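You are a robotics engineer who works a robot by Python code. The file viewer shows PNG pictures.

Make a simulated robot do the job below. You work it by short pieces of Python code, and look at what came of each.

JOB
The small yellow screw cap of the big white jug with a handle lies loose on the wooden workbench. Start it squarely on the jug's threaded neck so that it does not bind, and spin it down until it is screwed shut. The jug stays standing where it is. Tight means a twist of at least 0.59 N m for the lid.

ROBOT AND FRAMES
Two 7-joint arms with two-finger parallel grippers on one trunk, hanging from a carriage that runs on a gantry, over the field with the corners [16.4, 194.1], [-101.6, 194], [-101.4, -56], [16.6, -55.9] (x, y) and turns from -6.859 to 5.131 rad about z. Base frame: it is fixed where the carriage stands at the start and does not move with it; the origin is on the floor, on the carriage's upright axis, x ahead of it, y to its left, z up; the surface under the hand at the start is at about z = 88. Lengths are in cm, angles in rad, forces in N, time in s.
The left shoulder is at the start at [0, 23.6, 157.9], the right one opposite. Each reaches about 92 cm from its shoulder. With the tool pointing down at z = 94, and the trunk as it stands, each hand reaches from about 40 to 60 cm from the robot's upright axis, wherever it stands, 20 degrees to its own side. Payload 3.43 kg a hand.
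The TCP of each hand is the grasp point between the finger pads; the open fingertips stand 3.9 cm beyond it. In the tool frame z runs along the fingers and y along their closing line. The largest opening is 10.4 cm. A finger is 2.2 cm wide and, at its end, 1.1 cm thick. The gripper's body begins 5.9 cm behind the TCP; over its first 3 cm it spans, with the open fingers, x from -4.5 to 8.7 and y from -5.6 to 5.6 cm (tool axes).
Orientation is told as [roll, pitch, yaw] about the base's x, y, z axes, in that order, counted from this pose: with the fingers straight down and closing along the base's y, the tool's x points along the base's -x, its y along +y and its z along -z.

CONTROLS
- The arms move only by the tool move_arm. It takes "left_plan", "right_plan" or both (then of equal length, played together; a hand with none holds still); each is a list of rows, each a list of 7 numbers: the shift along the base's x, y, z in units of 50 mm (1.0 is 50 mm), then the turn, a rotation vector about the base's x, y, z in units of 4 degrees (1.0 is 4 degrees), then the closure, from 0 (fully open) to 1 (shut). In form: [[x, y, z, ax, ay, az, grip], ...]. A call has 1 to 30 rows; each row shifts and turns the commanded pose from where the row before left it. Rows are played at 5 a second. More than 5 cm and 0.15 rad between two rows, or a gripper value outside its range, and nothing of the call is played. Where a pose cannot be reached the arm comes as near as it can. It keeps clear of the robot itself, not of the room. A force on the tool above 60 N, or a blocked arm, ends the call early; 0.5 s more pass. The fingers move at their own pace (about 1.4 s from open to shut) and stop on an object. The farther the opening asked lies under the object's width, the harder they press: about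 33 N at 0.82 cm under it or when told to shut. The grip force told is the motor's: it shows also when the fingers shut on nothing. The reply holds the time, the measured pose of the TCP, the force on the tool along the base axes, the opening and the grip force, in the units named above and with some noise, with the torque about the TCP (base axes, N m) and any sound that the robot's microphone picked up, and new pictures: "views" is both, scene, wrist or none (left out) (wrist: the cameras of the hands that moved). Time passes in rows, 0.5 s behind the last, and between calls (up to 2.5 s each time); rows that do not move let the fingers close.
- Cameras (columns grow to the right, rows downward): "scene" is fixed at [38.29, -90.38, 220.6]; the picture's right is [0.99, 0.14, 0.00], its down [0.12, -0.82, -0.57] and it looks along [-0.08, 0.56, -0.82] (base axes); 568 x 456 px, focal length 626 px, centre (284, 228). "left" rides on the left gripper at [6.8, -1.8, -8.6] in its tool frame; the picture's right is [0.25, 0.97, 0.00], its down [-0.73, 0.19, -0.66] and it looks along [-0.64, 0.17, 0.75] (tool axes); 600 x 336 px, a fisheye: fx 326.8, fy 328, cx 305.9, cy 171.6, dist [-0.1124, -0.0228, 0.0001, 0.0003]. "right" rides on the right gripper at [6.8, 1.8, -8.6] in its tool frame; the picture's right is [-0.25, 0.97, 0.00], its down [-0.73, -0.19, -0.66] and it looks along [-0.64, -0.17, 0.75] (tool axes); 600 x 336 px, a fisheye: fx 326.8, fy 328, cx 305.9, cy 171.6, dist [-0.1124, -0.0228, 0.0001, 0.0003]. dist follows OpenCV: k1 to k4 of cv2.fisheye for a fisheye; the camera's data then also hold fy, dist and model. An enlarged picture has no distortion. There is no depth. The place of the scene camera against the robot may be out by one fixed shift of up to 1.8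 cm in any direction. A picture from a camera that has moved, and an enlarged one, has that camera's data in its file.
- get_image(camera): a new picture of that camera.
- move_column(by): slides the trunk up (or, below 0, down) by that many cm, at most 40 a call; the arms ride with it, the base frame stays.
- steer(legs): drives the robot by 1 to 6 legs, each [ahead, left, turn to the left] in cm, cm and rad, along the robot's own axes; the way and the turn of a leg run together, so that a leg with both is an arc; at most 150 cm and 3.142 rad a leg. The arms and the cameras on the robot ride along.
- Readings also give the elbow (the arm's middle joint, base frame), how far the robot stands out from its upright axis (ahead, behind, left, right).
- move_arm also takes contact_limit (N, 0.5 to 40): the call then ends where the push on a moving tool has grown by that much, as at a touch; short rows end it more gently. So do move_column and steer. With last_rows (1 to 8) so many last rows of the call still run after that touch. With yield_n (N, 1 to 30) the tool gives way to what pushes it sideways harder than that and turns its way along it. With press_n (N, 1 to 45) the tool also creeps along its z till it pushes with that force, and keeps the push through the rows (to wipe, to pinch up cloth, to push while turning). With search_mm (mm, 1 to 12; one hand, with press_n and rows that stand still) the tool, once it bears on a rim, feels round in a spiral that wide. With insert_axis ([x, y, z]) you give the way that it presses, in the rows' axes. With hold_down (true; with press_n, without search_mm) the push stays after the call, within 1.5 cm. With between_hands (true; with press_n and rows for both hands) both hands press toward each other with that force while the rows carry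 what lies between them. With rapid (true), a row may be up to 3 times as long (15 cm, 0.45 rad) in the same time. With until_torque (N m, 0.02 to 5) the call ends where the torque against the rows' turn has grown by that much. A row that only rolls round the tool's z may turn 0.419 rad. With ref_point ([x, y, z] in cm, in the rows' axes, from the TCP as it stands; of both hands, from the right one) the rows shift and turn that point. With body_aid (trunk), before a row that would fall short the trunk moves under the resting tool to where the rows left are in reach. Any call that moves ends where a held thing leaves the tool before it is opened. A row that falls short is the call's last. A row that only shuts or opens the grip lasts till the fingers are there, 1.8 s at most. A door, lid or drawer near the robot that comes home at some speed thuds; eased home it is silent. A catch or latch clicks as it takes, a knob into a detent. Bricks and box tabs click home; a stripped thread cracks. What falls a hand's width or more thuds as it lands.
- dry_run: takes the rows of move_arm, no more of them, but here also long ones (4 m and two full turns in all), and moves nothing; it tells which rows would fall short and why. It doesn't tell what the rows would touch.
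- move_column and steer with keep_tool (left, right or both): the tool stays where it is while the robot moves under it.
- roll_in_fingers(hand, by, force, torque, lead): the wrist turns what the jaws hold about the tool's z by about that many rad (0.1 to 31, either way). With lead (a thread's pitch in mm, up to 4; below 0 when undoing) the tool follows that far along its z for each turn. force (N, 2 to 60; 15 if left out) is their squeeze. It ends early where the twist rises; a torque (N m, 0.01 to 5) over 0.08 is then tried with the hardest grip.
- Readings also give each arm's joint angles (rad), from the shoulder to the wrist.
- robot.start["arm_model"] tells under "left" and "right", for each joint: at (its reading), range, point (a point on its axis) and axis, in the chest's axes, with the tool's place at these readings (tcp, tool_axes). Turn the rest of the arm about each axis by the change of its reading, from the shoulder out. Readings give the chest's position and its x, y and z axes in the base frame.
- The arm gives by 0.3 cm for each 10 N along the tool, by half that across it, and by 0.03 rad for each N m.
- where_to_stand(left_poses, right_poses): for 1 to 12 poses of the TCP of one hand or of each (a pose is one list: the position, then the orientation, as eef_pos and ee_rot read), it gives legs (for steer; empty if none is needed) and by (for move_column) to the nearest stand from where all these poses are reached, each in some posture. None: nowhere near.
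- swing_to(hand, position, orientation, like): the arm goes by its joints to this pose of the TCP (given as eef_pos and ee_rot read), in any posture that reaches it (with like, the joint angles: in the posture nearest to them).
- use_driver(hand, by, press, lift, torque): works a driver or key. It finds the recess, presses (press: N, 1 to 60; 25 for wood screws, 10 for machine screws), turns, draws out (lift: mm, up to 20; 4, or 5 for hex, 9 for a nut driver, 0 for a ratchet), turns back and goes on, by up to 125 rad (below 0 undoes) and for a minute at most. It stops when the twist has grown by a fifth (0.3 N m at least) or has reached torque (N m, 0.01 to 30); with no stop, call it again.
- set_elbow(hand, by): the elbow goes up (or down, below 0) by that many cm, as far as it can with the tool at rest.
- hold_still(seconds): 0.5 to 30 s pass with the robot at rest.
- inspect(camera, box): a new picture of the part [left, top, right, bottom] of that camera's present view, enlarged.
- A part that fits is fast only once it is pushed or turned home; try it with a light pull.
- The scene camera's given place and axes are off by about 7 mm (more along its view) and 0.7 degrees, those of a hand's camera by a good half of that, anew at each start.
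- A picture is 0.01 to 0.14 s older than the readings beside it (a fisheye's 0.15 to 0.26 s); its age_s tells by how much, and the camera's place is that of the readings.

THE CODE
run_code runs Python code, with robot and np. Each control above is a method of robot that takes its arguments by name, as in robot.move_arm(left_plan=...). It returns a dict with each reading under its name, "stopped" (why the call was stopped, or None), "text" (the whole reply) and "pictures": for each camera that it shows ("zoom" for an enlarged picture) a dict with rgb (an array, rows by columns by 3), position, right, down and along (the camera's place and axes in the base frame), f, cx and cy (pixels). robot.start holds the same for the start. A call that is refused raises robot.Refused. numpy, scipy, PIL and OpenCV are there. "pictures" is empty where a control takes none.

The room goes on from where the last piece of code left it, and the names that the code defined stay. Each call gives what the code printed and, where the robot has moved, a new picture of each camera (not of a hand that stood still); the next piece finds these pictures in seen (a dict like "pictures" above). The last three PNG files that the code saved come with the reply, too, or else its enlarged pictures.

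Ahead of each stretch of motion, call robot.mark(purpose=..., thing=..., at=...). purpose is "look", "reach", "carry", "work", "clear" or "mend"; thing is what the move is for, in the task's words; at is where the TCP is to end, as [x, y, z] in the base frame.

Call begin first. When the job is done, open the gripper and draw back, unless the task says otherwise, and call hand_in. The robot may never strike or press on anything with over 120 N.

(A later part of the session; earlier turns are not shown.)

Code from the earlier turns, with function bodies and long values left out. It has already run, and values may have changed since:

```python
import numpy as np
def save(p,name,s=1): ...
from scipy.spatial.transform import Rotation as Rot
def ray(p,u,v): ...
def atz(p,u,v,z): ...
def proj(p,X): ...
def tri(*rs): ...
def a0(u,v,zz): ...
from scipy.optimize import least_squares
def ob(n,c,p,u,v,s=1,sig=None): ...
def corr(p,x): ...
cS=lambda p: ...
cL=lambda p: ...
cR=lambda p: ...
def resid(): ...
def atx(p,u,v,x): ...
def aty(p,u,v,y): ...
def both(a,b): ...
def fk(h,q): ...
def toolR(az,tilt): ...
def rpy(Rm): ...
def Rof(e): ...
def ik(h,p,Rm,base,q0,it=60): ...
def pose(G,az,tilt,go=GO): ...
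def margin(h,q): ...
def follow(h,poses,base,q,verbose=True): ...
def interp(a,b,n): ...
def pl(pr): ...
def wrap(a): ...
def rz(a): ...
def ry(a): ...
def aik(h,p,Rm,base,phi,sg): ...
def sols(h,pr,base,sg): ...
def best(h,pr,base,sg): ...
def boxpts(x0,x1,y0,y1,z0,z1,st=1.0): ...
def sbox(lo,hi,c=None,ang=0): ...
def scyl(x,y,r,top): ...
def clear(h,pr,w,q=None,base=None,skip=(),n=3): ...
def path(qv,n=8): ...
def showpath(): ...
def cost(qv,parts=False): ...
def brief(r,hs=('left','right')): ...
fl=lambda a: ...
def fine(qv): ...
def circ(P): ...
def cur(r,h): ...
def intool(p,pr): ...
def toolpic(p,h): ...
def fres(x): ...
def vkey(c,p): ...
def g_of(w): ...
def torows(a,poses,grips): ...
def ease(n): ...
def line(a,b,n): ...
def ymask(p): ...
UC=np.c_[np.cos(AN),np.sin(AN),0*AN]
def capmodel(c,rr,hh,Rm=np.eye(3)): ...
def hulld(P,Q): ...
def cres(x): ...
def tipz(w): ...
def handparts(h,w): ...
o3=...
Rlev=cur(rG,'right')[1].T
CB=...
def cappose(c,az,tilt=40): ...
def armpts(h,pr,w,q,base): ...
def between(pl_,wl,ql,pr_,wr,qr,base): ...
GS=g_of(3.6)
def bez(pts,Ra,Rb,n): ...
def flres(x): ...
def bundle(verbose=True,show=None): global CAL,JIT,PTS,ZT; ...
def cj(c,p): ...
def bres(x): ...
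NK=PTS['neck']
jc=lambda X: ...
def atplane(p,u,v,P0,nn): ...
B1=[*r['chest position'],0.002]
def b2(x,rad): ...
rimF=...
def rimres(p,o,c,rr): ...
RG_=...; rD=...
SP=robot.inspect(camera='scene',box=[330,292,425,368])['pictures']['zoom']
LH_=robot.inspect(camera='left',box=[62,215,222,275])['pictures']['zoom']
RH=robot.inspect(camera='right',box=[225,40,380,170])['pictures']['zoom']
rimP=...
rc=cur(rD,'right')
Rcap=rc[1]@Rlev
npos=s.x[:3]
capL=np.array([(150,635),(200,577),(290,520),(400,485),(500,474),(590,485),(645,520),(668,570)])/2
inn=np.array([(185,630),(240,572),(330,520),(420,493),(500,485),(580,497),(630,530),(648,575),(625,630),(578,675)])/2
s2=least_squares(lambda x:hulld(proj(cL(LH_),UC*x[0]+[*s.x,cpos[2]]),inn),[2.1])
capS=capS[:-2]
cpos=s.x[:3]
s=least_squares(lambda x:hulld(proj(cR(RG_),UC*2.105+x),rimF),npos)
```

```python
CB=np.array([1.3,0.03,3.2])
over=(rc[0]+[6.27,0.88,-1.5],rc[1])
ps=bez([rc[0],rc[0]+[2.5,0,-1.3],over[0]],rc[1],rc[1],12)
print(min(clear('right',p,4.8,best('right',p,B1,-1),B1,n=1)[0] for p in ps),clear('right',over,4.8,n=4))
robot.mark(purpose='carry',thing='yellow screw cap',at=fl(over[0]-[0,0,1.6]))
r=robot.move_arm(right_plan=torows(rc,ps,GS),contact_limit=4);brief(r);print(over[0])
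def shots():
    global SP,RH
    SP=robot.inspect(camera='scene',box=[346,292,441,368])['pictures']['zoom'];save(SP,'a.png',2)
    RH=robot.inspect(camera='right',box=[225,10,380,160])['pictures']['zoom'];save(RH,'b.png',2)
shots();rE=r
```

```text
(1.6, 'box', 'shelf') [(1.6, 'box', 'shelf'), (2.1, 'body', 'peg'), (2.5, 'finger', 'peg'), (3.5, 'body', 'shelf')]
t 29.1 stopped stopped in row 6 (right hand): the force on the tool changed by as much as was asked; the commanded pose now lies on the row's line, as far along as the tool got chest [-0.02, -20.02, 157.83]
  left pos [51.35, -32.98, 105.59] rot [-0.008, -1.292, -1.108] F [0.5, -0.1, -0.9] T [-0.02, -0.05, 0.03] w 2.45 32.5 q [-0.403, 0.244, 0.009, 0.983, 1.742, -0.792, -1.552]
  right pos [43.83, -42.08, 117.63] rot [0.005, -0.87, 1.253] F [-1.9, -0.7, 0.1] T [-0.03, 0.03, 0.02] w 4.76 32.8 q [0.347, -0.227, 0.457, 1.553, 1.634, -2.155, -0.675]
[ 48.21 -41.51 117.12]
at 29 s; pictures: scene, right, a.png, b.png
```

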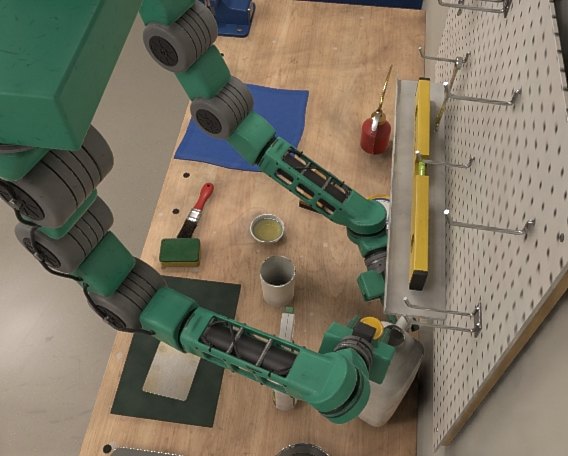

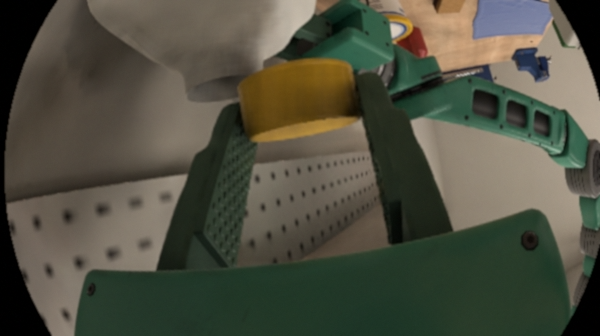

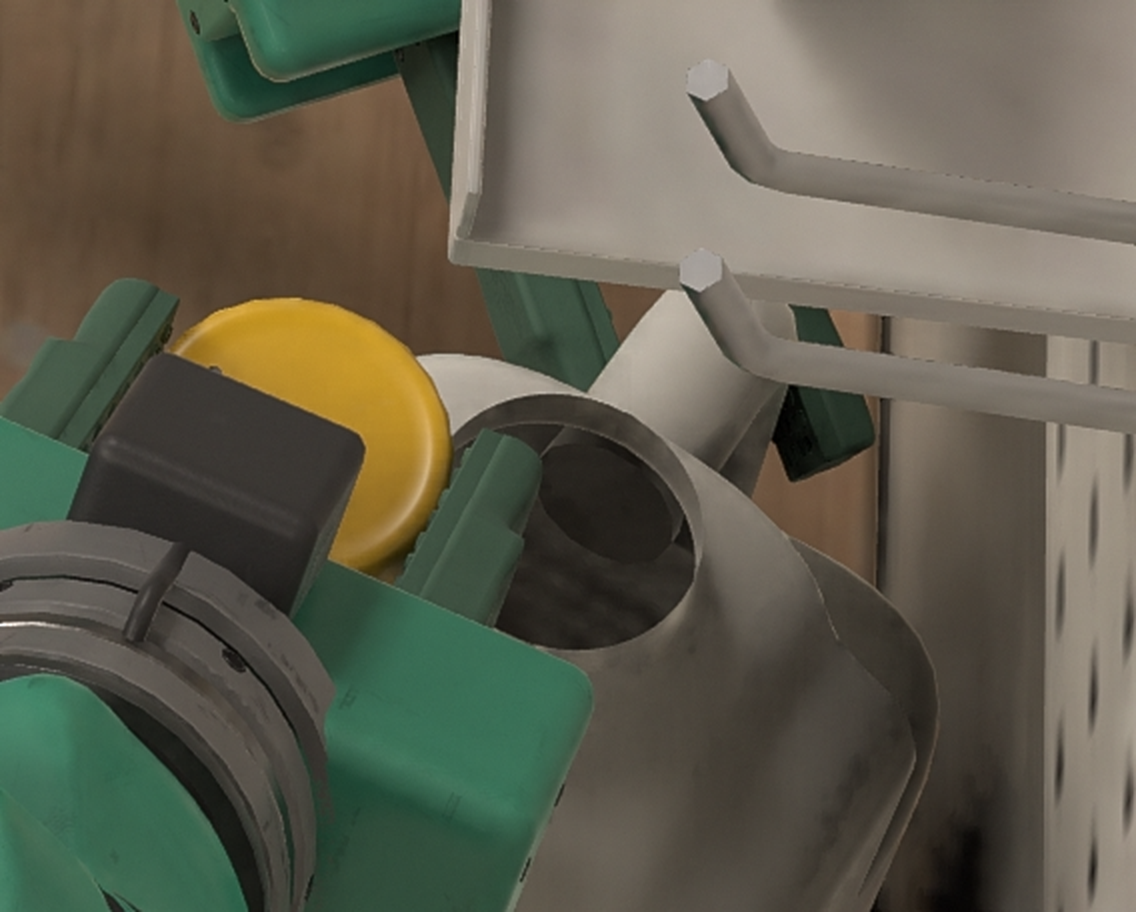

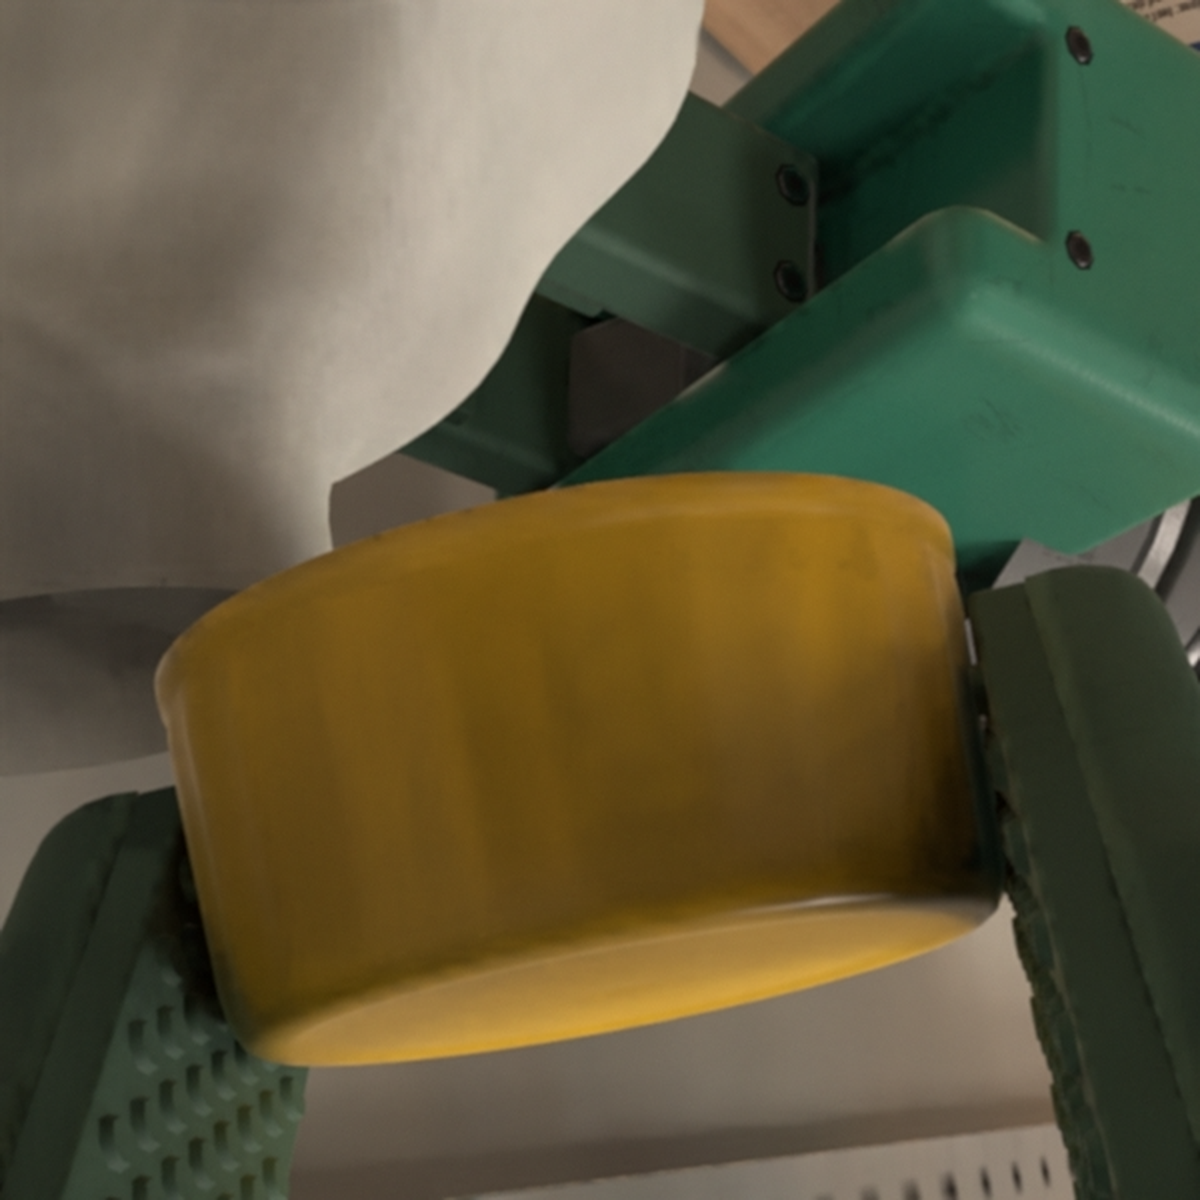

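```python
a=cur(r,'right');a=(a[0],rc[1])
over=(np.array([over[0][0],over[0][1],a[0][2]+0.5]),rc[1])
p1=(a[0]+[-0.15,0,0.25],rc[1]);p2=(a[0]+[-0.1,0,0.5],rc[1])
ps=[p1,p2]+line(p2,over,9)
print(min(clear('right',p,4.8,n=1)[0] for p in ps))
robot.mark(purpose='carry',thing='yellow screw cap',at=fl(over[0]))
r=robot.move_arm(right_plan=torows(a,ps,GS),contact_limit=4);brief(r);print(over[0])
shots();rE=r
```

```text
(0.8, 'box', 'shelf')
t 32.1 stopped None chest [-0.02, -20.01, 157.83]
  left pos [51.35, -32.98, 105.6] rot [-0.01, -1.289, -1.107] F [0.4, -1.1, 0.2] T [-0.05, 0.06, 0.0] w 2.45 33.0 q [-0.401, 0.246, 0.009, 0.983, 1.74, -0.794, -1.55]
  right pos [48.19, -41.74, 118.26] rot [0.005, -0.87, 1.253] F [0.6, 0.2, 0.3] T [-0.03, 0.0, 0.03] w 4.76 33.1 q [0.304, -0.089, 0.442, 1.428, 1.597, -2.1, -0.684]
[ 48.21 -41.51 118.13]
at 32 s; pictures: scene, right, a.png, b.png
```

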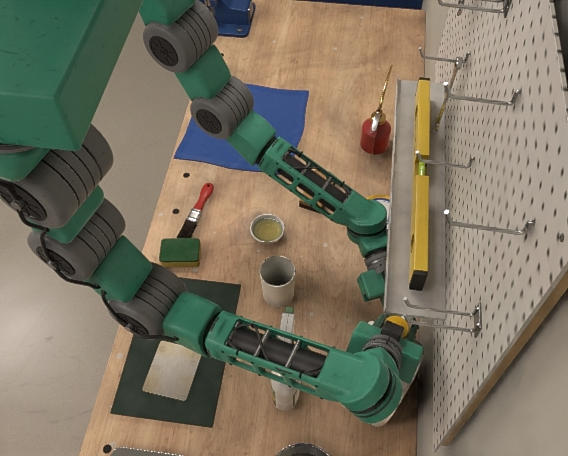

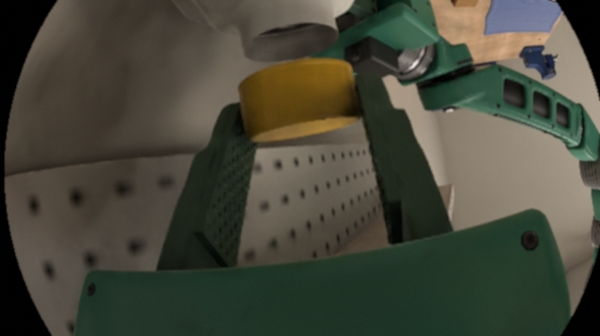

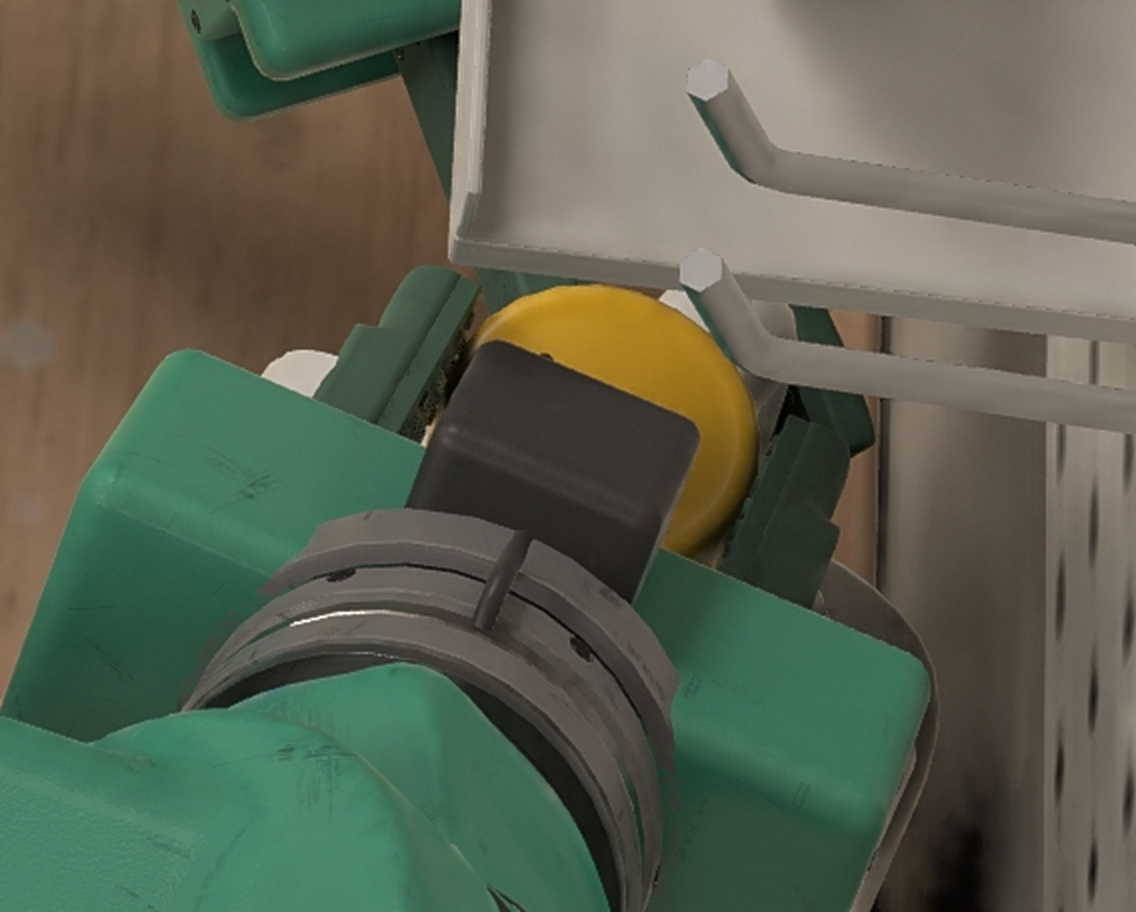

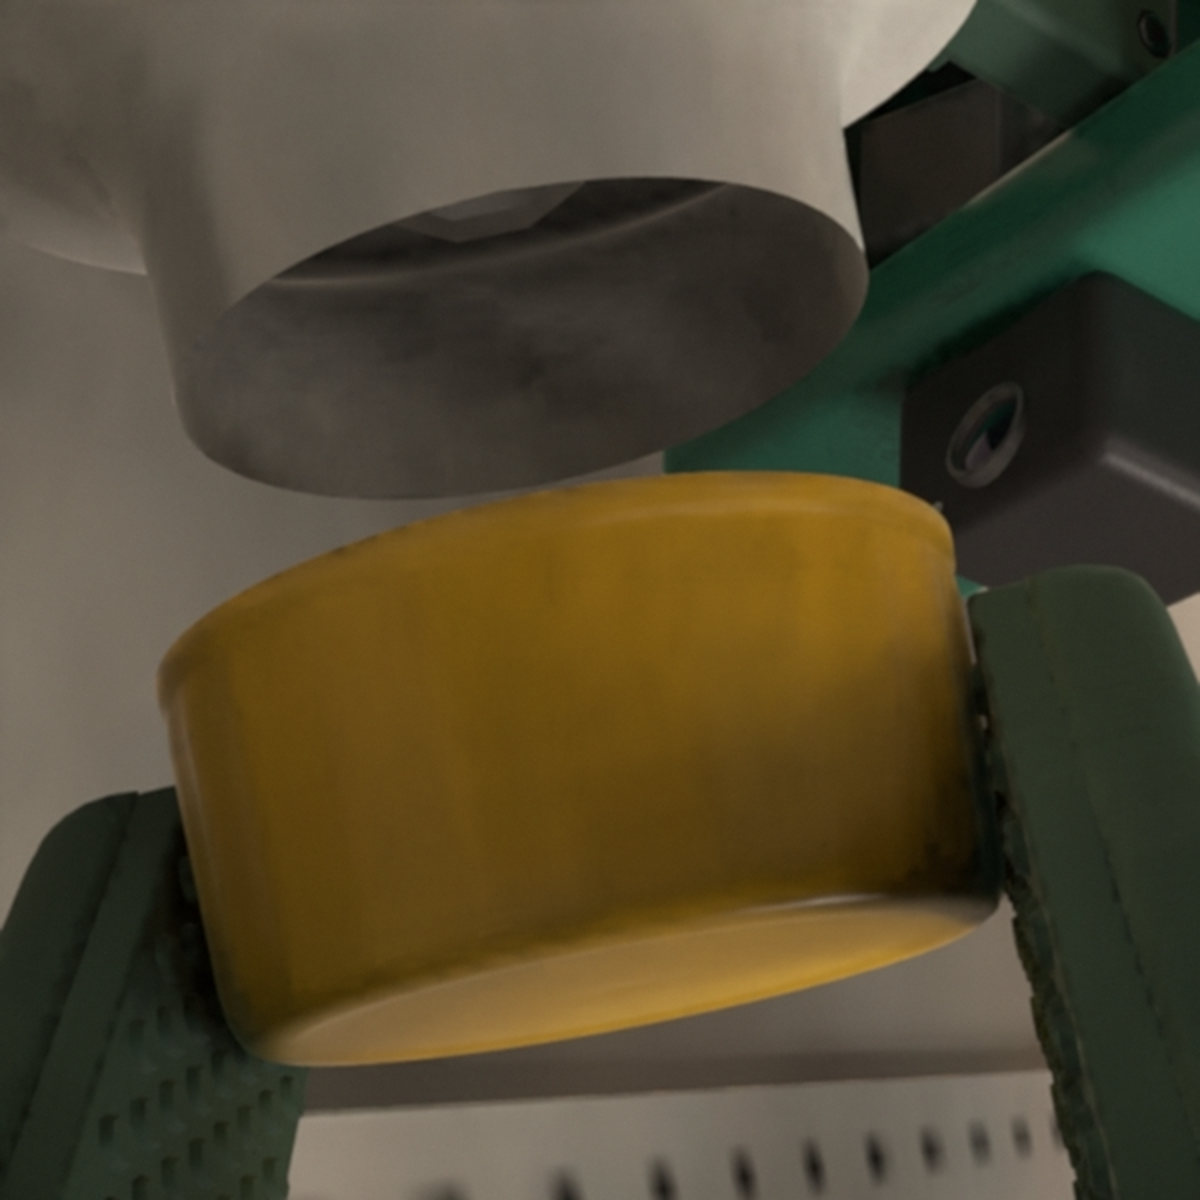

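```python
cp=np.array([(157,680),(172,645),(220,603),(320,555),(450,512),(580,484),(720,472),(840,477),(915,496),(948,528),(1001,890),(985,920),(920,953),(800,988),(620,1030),(470,1055),(340,1066),(280,1063),(245,1048)])/2
nk=np.array([(230,305),(300,260),(420,212),(540,185),(650,177),(760,189),(830,218),(862,252),(867,290),(840,340),(770,400),(670,450),(540,485),(400,499),(290,491),(215,462),(185,430)])/2
Rn=cur(r,'right')[1]
s=least_squares(lambda x:hulld(proj(cR(RH),capmodel(x[:3],2.375,2.2,Rot.from_rotvec([x[3],x[4],0]).as_matrix())),cp),[*npos,0,0]);print('cap',s.x[:3],np.degrees(s.x[3:]),np.std(s.fun));c1=s.x[:3]
s=least_squares(lambda x:hulld(proj(cR(RH),UC@Rot.from_rotvec([x[3],x[4],0]).as_matrix().T*2.112+x[:3]),nk),[*npos,0,0]);print('neck',s.x[:3],np.degrees(s.x[3:]),np.std(s.fun));n1=s.x[:3]
print('R offset',n1-c1)
cs_=np.array([(485,322),(515,300),(555,287),(600,285),(655,300),(690,320),(748,388),(759,435)])/2
s=least_squares(lambda x:hulld(proj(cS(SP),capmodel([x[0],x[1],npos[2]+(c1-n1)[2]],2.36,2.2)),cs_),npos[:2]);print('S cap',s.x,s.fun,'offset',np.array([48.63,-39.84])-s.x)
```

```text
cap [ 48.44 -40.6  115.1 ] [-23.18  11.89] 8.70616978686714
neck [ 48.7 -39.8 113.6] [0.26 0.15] 0.4003394595943846
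R offset [ 0.26  0.79 -1.5 ]
S cap [ 48.7  -39.89] [ 0.48  0.78  0.25 -0.1  -0.86 -0.93  0.82  0.88] offset [-0.07  0.05]
at 32 s; pictures: none, as the robot has not moved
```

```python
s=least_squares(lambda x:hulld(proj(cR(RH),capmodel(x[:3],2.375,2.2)),cp),npos+[0,0,1.55]);print(s.x,np.std(s.fun))
s=least_squares(lambda x:hulld(proj(cR(RH),capmodel(x[:3],2.375,2.2,Rot.from_rotvec([x[3],x[4],0]).as_matrix())),cp),[*s.x,0,0]);print('cap',s.x[:3],np.degrees(s.x[3:]),np.std(s.fun));c1=s.x[:3]
print('R offset',n1-c1)
```

```text
[ 48.71 -40.08 115.31] 0.8227447514116341
cap [ 48.7  -40.09 115.31] [0.09 0.42] 0.5346160597144791
R offset [ 0.    0.29 -1.71]
at 32 s; pictures: none, as the robot has not moved
```

```python
a=cur(r,'right')
ps=[(a[0]+[-0.02,0.19,-0.1],a[1])]+[(a[0]+[-0.02,0.19,-d],a[1]) for d in np.arange(0.25,2.9,0.15)]
robot.mark(purpose='carry',thing='yellow screw cap',at=fl(a[0]+[0,0.19,-2.2]))
r=robot.move_arm(right_plan=torows(a,ps,GS),contact_limit=5);brief(r);print([l for l in r['text'].split('\n') if 'sound' in l or 'hear' in l]);print('sank',a[0]-cur(r,'right')[0])
shots();rF=r
```

```text
t 35.8 stopped stopped in row 16 (right hand): the force on the tool changed by as much as was asked; the commanded pose now lies on the row's line, as far along as the tool got chest [-0.01, -20.01, 157.83]
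  left pos [51.36, -32.97, 105.59] rot [-0.01, -1.289, -1.107] F [1.3, -0.8, 0.9] T [0.39, 0.38, 0.01] w 2.45 33.1 q [-0.401, 0.246, 0.009, 0.983, 1.74, -0.794, -1.55]
  right pos [48.22, -41.51, 116.29] rot [-0.003, -0.87, 1.257] F [-0.9, 0.0, 0.2] T [-0.04, -0.11, 0.0] w 4.76 33.3 q [0.3, -0.086, 0.412, 1.408, 1.564, -2.049, -0.75]
[]
sank [-0.03 -0.23  1.97]
at 36 s; pictures: scene, right, a.png, b.png
```

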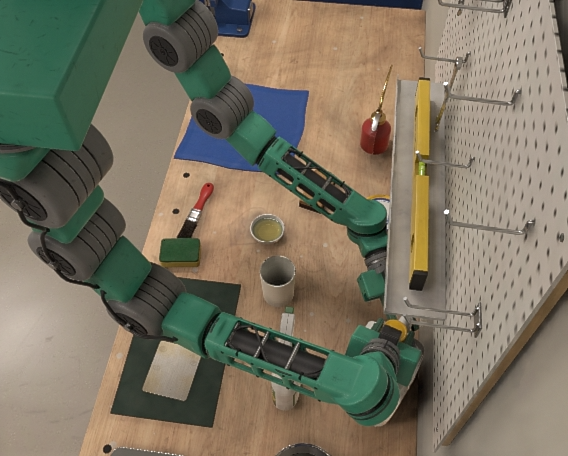

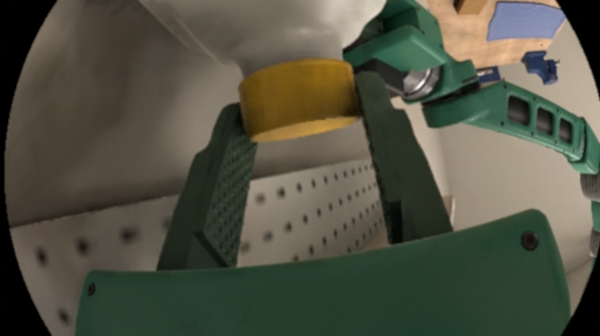

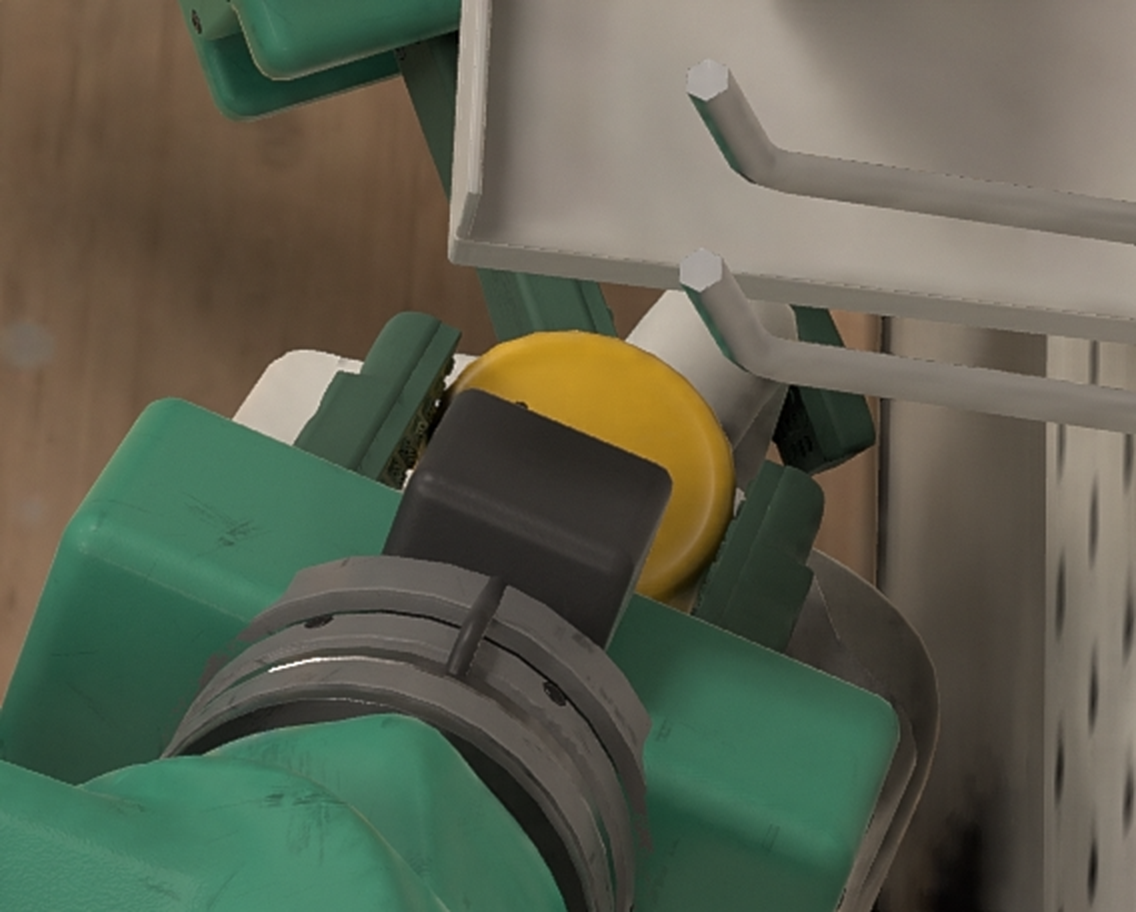

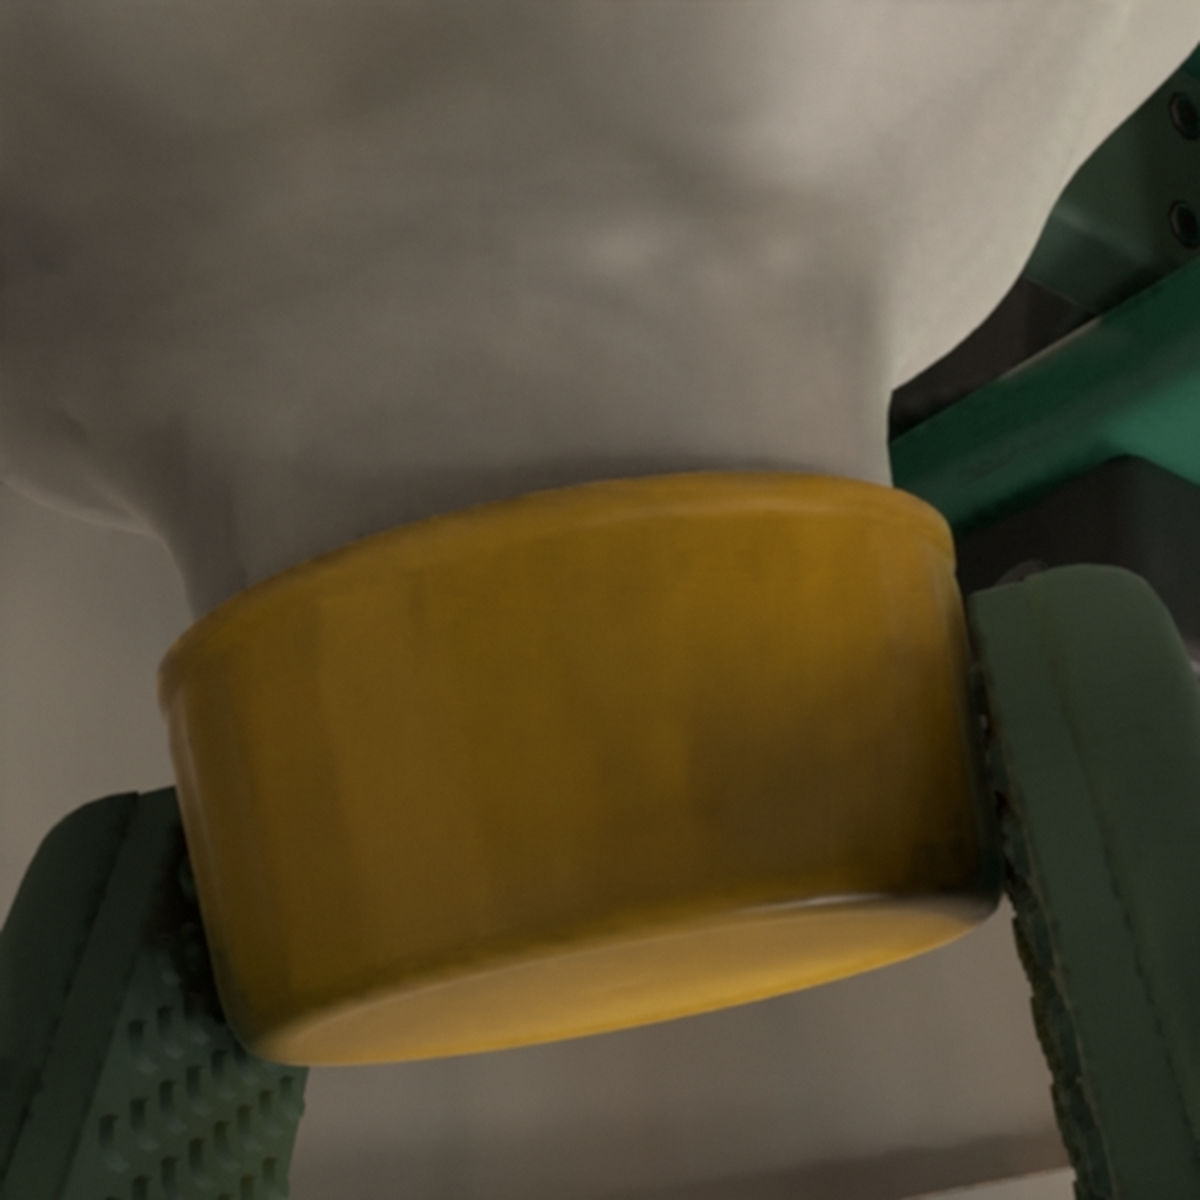

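```python
AX=np.array([48.68,-39.88,0])
def arc(a,deg,step=6,dz=0,dz0=0):
    n=int(np.ceil(abs(deg)/step))+2 if abs(deg)>3*step else int(np.ceil(abs(deg)/step))
    return [(AX+rz(np.radians(deg*s))@(a[0]-AX)+[0,0,dz0+dz*s],rz(np.radians(deg*s))@a[1]) for s in ease(n)]
def azof(p): return np.degrees(np.arctan2(-p[1][1,2],-p[1][0,2]))%360
a=cur(r,'right');lc=cur(r,'left');ql=np.array(r['left_joint angles']);B1=[*r['chest position'],0.002]
for p in arc(a,-110,10):
    q=best('right',p,B1,-1);print(round(azof(p)),q,clear('right',p,6,q,B1,n=3),between(lc,2.45,ql,p,6,q,B1))
print(robot.dry_run(right_plan=torows(a,arc(a,-100,5),GS))['text'])
```

```text
248 [ 0.3  -0.24  0.67  1.27  1.5  -1.95 -0.79] [(2.0, 'box', 'shelf'), (2.0, 'finger', 'peg'), (2.5, 'body', 'peg')] 8.7
242 [ 0.3  -0.23  0.49  1.47  1.44 -1.86 -0.73] [(1.9, 'box', 'shelf'), (2.3, 'finger', 'peg'), (3.2, 'body', 'peg')] 8.5
232 [ 0.28 -0.28  0.4   1.64  1.31 -1.68 -0.66] [(1.8, 'box', 'shelf'), (2.6, 'finger', 'peg'), (3.8, 'body', 'shelf')] 8.1
222 [ 0.24 -0.37  0.4   1.73  1.15 -1.49 -0.58] [(1.7, 'box', 'shelf'), (2.8, 'finger', 'peg'), (3.7, 'body', 'shelf')] 7.8
212 [ 0.18 -0.42  0.36  1.82  0.97 -1.32 -0.45] [(1.8, 'box', 'shelf'), (2.7, 'cam', 'spray'), (3.2, 'finger', 'peg')] 7.4
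202 [ 0.1  -0.45  0.3   1.91  0.75 -1.17 -0.25] [(1.9, 'box', 'shelf'), (2.1, 'cam', 'spray'), (3.7, 'finger', 'peg')] 7.2
192 [ 0.   -0.54  0.41  1.87  0.48 -1.04  0.01] [(1.9, 'cam', 'spray'), (2.1, 'box', 'shelf'), (4.1, 'body', 'shelf')] 7.2
182 [-0.1  -0.55  0.4   1.89  0.2  -1.02  0.36] [(2.1, 'cam', 'spray'), (2.4, 'box', 'shelf'), (4.4, 'body', 'shelf')] 7.2
172 [-0.2  -0.45  0.27  1.94 -0.02 -1.11  0.72] [(2.2, 'box', 'shelf'), (2.3, 'cam', 'spray'), (3.9, 'body', 'shelf')] 7.0
162 [-0.29 -0.44  0.33  1.87 -0.18 -1.24  1.04] [(1.9, 'box', 'shelf'), (3.1, 'body', 'shelf'), (3.6, 'cam', 'spray')] 6.6
152 [-0.36 -0.4   0.38  1.78 -0.27 -1.4   1.32] [(1.4, 'box', 'shelf'), (2.0, 'body', 'shelf'), (3.5, 'finger', 'peg')] 6.5
145 [-0.39 -0.36  0.41  1.71 -0.29 -1.53  1.48] [(1.1, 'box', 'shelf'), (1.2, 'body', 'shelf'), (3.0, 'ring', 'shelf')] 5.5
142 [-0.41 -0.33  0.41  1.68 -0.29 -1.59  1.56] [(0.8, 'box', 'shelf'), (0.9, 'body', 'shelf'), (2.5, 'ring', 'shelf')] 5.0
every row is in reach
at 36 s; pictures: scene
```

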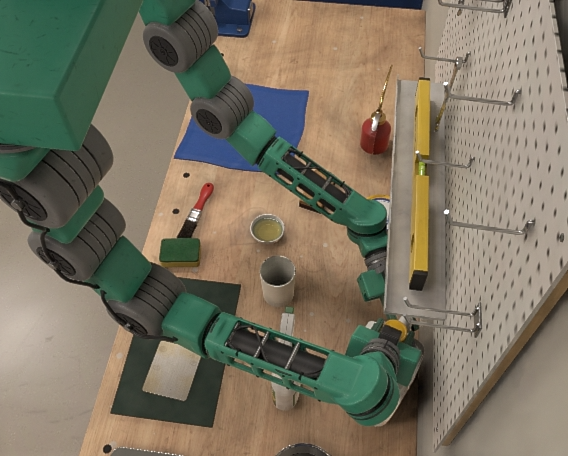

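```python
def turnrows(deg,g,step=6,dz=0,dz0=0):
    n=int(np.ceil(abs(deg)/step))+2 if abs(deg)>7*step else int(np.ceil(abs(deg)/step))
    ds=np.diff(np.r_[0,ease(n)]) if abs(deg)>7*step else np.full(n,1/n)
    return [[0,0,float((dz*d+(dz0 if i==0 else 0))/5),0,0,float(deg*d/4),g] for i,d in enumerate(ds)]
DAX=1.69
def refpt(r):
    az=np.radians(azof(cur(r,'right')));return [float(-DAX*np.cos(az)),float(-DAX*np.sin(az)),-2.0]
def rep(r):
    brief(r);p=cur(r,'right');F=np.array(r['right_contact_force']);T=np.array(r['right_ft_torque']);rp=np.array(refpt(r))
    print('  az',round(azof(p),1),'axis at',p[0]+rp,'torque about cap',T-np.cross(rp/100,F),[ (k,r[k]) for k in r if k not in robot.start])
robot.mark(purpose='work',thing='yellow screw cap',at=fl(arc(a,-95)[-1][0]))
r=robot.move_arm(right_plan=turnrows(-95,GS,5,dz=-0.08,dz0=-0.1),ref_point=refpt(r),until_torque=0.35,contact_limit=15);rep(r)
shots()
```

```text
t 40.4 stopped None chest [0.0, -20.05, 157.83]
  left pos [51.34, -32.96, 105.59] rot [-0.009, -1.293, -1.11] F [-0.8, 2.1, 1.1] T [-0.09, -0.02, -0.04] w 2.45 32.8 q [-0.401, 0.244, 0.007, 0.983, 1.747, -0.796, -1.557]
  right pos [47.2, -39.43, 116.19] rot [-0.007, -0.875, -0.402] F [3.2, -5.9, -1.4] T [-0.14, 0.07, 0.0] w 4.76 32.5 q [-0.323, -0.461, 0.438, 1.768, -0.246, -1.297, 1.183]
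  az 156.4 axis at [ 48.75 -40.11 114.19] torque about cap [-0.03  0.11  0.07] [("right joints allow a turn about the tool's z of", [1.745, -4.189])]
at 40 s; pictures: scene, right, a.png, b.png
```

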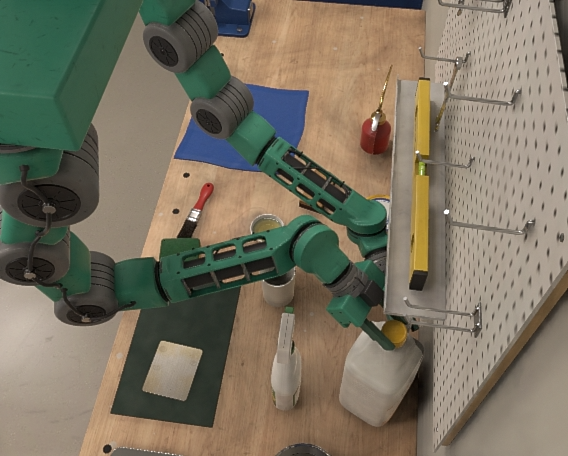

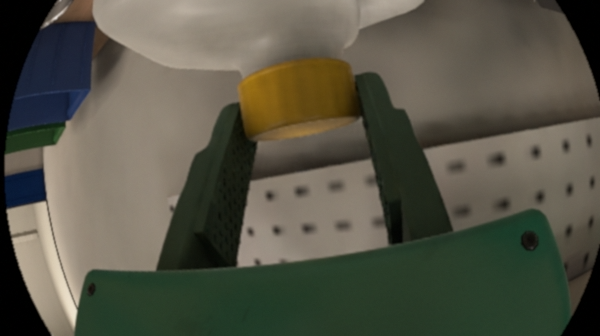

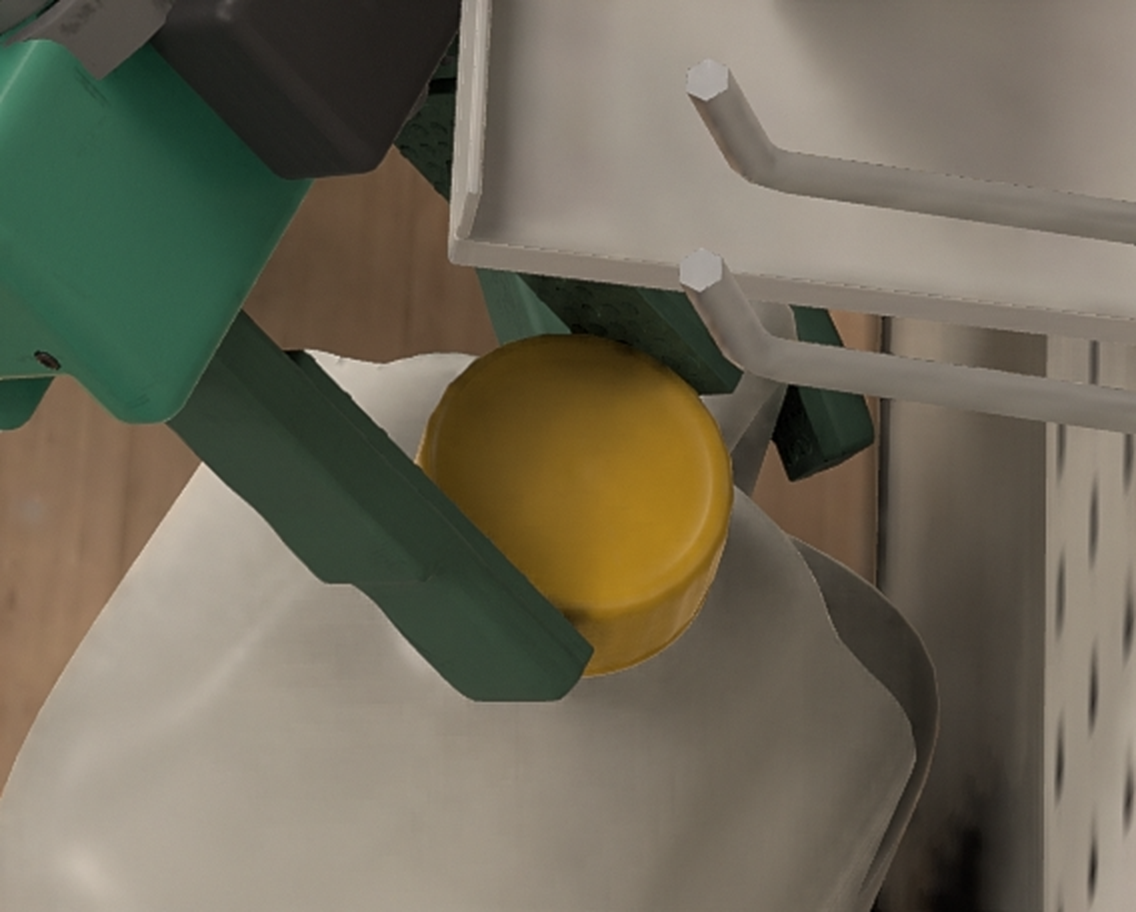

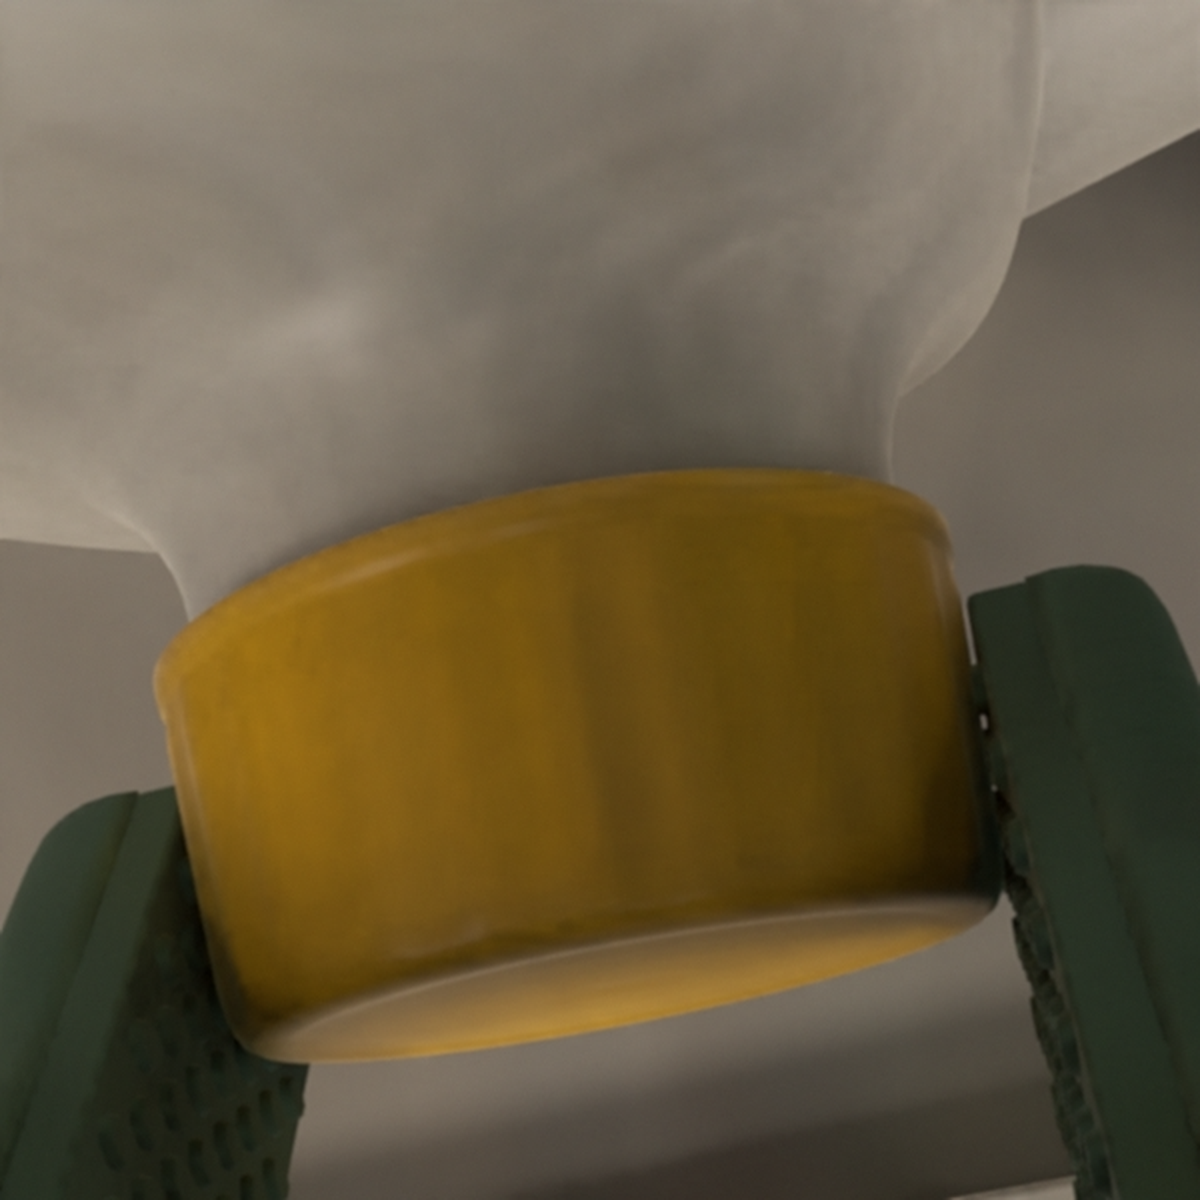

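```python
GOP=g_of(5.9);DR=np.array([0.06,-0.11])
def drift(rows):
    for w in rows:
        k=w[5]*4/-95;w[0]+=float(DR[0]*k/5);w[1]+=float(DR[1]*k/5)
    return rows
def back(deg):
    global r
    robot.mark(purpose='work',thing='yellow screw cap',at=fl(arc(cur(r,'right'),deg)[-1][0]))
    r=robot.move_arm(right_plan=[[0,0,0,0,0,0,GOP]]+drift(turnrows(deg,GOP,8))+[[0,0,0,0,0,0,GS]],ref_point=refpt(r));rep(r)
def stroke(deg,tq,step=6,dz=-0.09):
    global r
    robot.mark(purpose='work',thing='yellow screw cap',at=fl(arc(cur(r,'right'),-deg)[-1][0]))
    r=robot.move_arm(right_plan=drift(turnrows(-deg,GS,step,dz=dz*deg/95)),ref_point=refpt(r),until_torque=tq,contact_limit=20);rep(r)
SP1=SP;RH1=RH
back(95)
if r['stopped'] is None and abs(r['right_grip_width']-4.75)<0.2 and np.linalg.norm(r['right_contact_force'])<10:
    stroke(95,0.45)
shots()
```

```text
t 46.2 stopped None chest [0.0, -20.01, 157.83]
  left pos [51.35, -32.96, 105.6] rot [-0.01, -1.289, -1.107] F [-1.3, 1.4, -0.2] T [-0.42, -0.27, 0.0] w 2.45 32.8 q [-0.401, 0.244, 0.009, 0.983, 1.738, -0.794, -1.548]
  right pos [48.17, -41.36, 116.24] rot [-0.001, -0.87, 1.258] F [4.3, -1.2, 0.2] T [-0.07, 0.02, -0.02] w 4.76 33.0 q [0.3, -0.113, 0.471, 1.367, 1.56, -2.042, -0.761]
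  az 252.0 axis at [ 48.69 -39.75 114.24] torque about cap [-0.05  0.11  0.06] [("right joints allow a turn about the tool's z of", [4.014, -2.269])]
t 50.3 stopped None chest [0.01, -20.04, 157.83]
  left pos [51.32, -32.94, 105.6] rot [-0.007, -1.295, -1.113] F [-2.8, 2.3, -0.1] T [-0.19, -0.13, -0.06] w 2.45 33.0 q [-0.4, 0.244, 0.005, 0.983, 1.752, -0.799, -1.559]
  right pos [47.27, -39.5, 116.16] rot [-0.001, -0.878, -0.403] F [6.5, -5.2, 1.4] T [0.02, 0.1, -0.05] w 4.76 32.5 q [-0.321, -0.496, 0.494, 1.737, -0.253, -1.279, 1.182]
  az 156.8 axis at [ 48.82 -40.16 114.16] torque about cap [ 0.13  0.25 -0.01] [("right joints allow a turn about the tool's z of", [1.745, -4.189])]
at 50 s; pictures: scene, a.png, b.png
```

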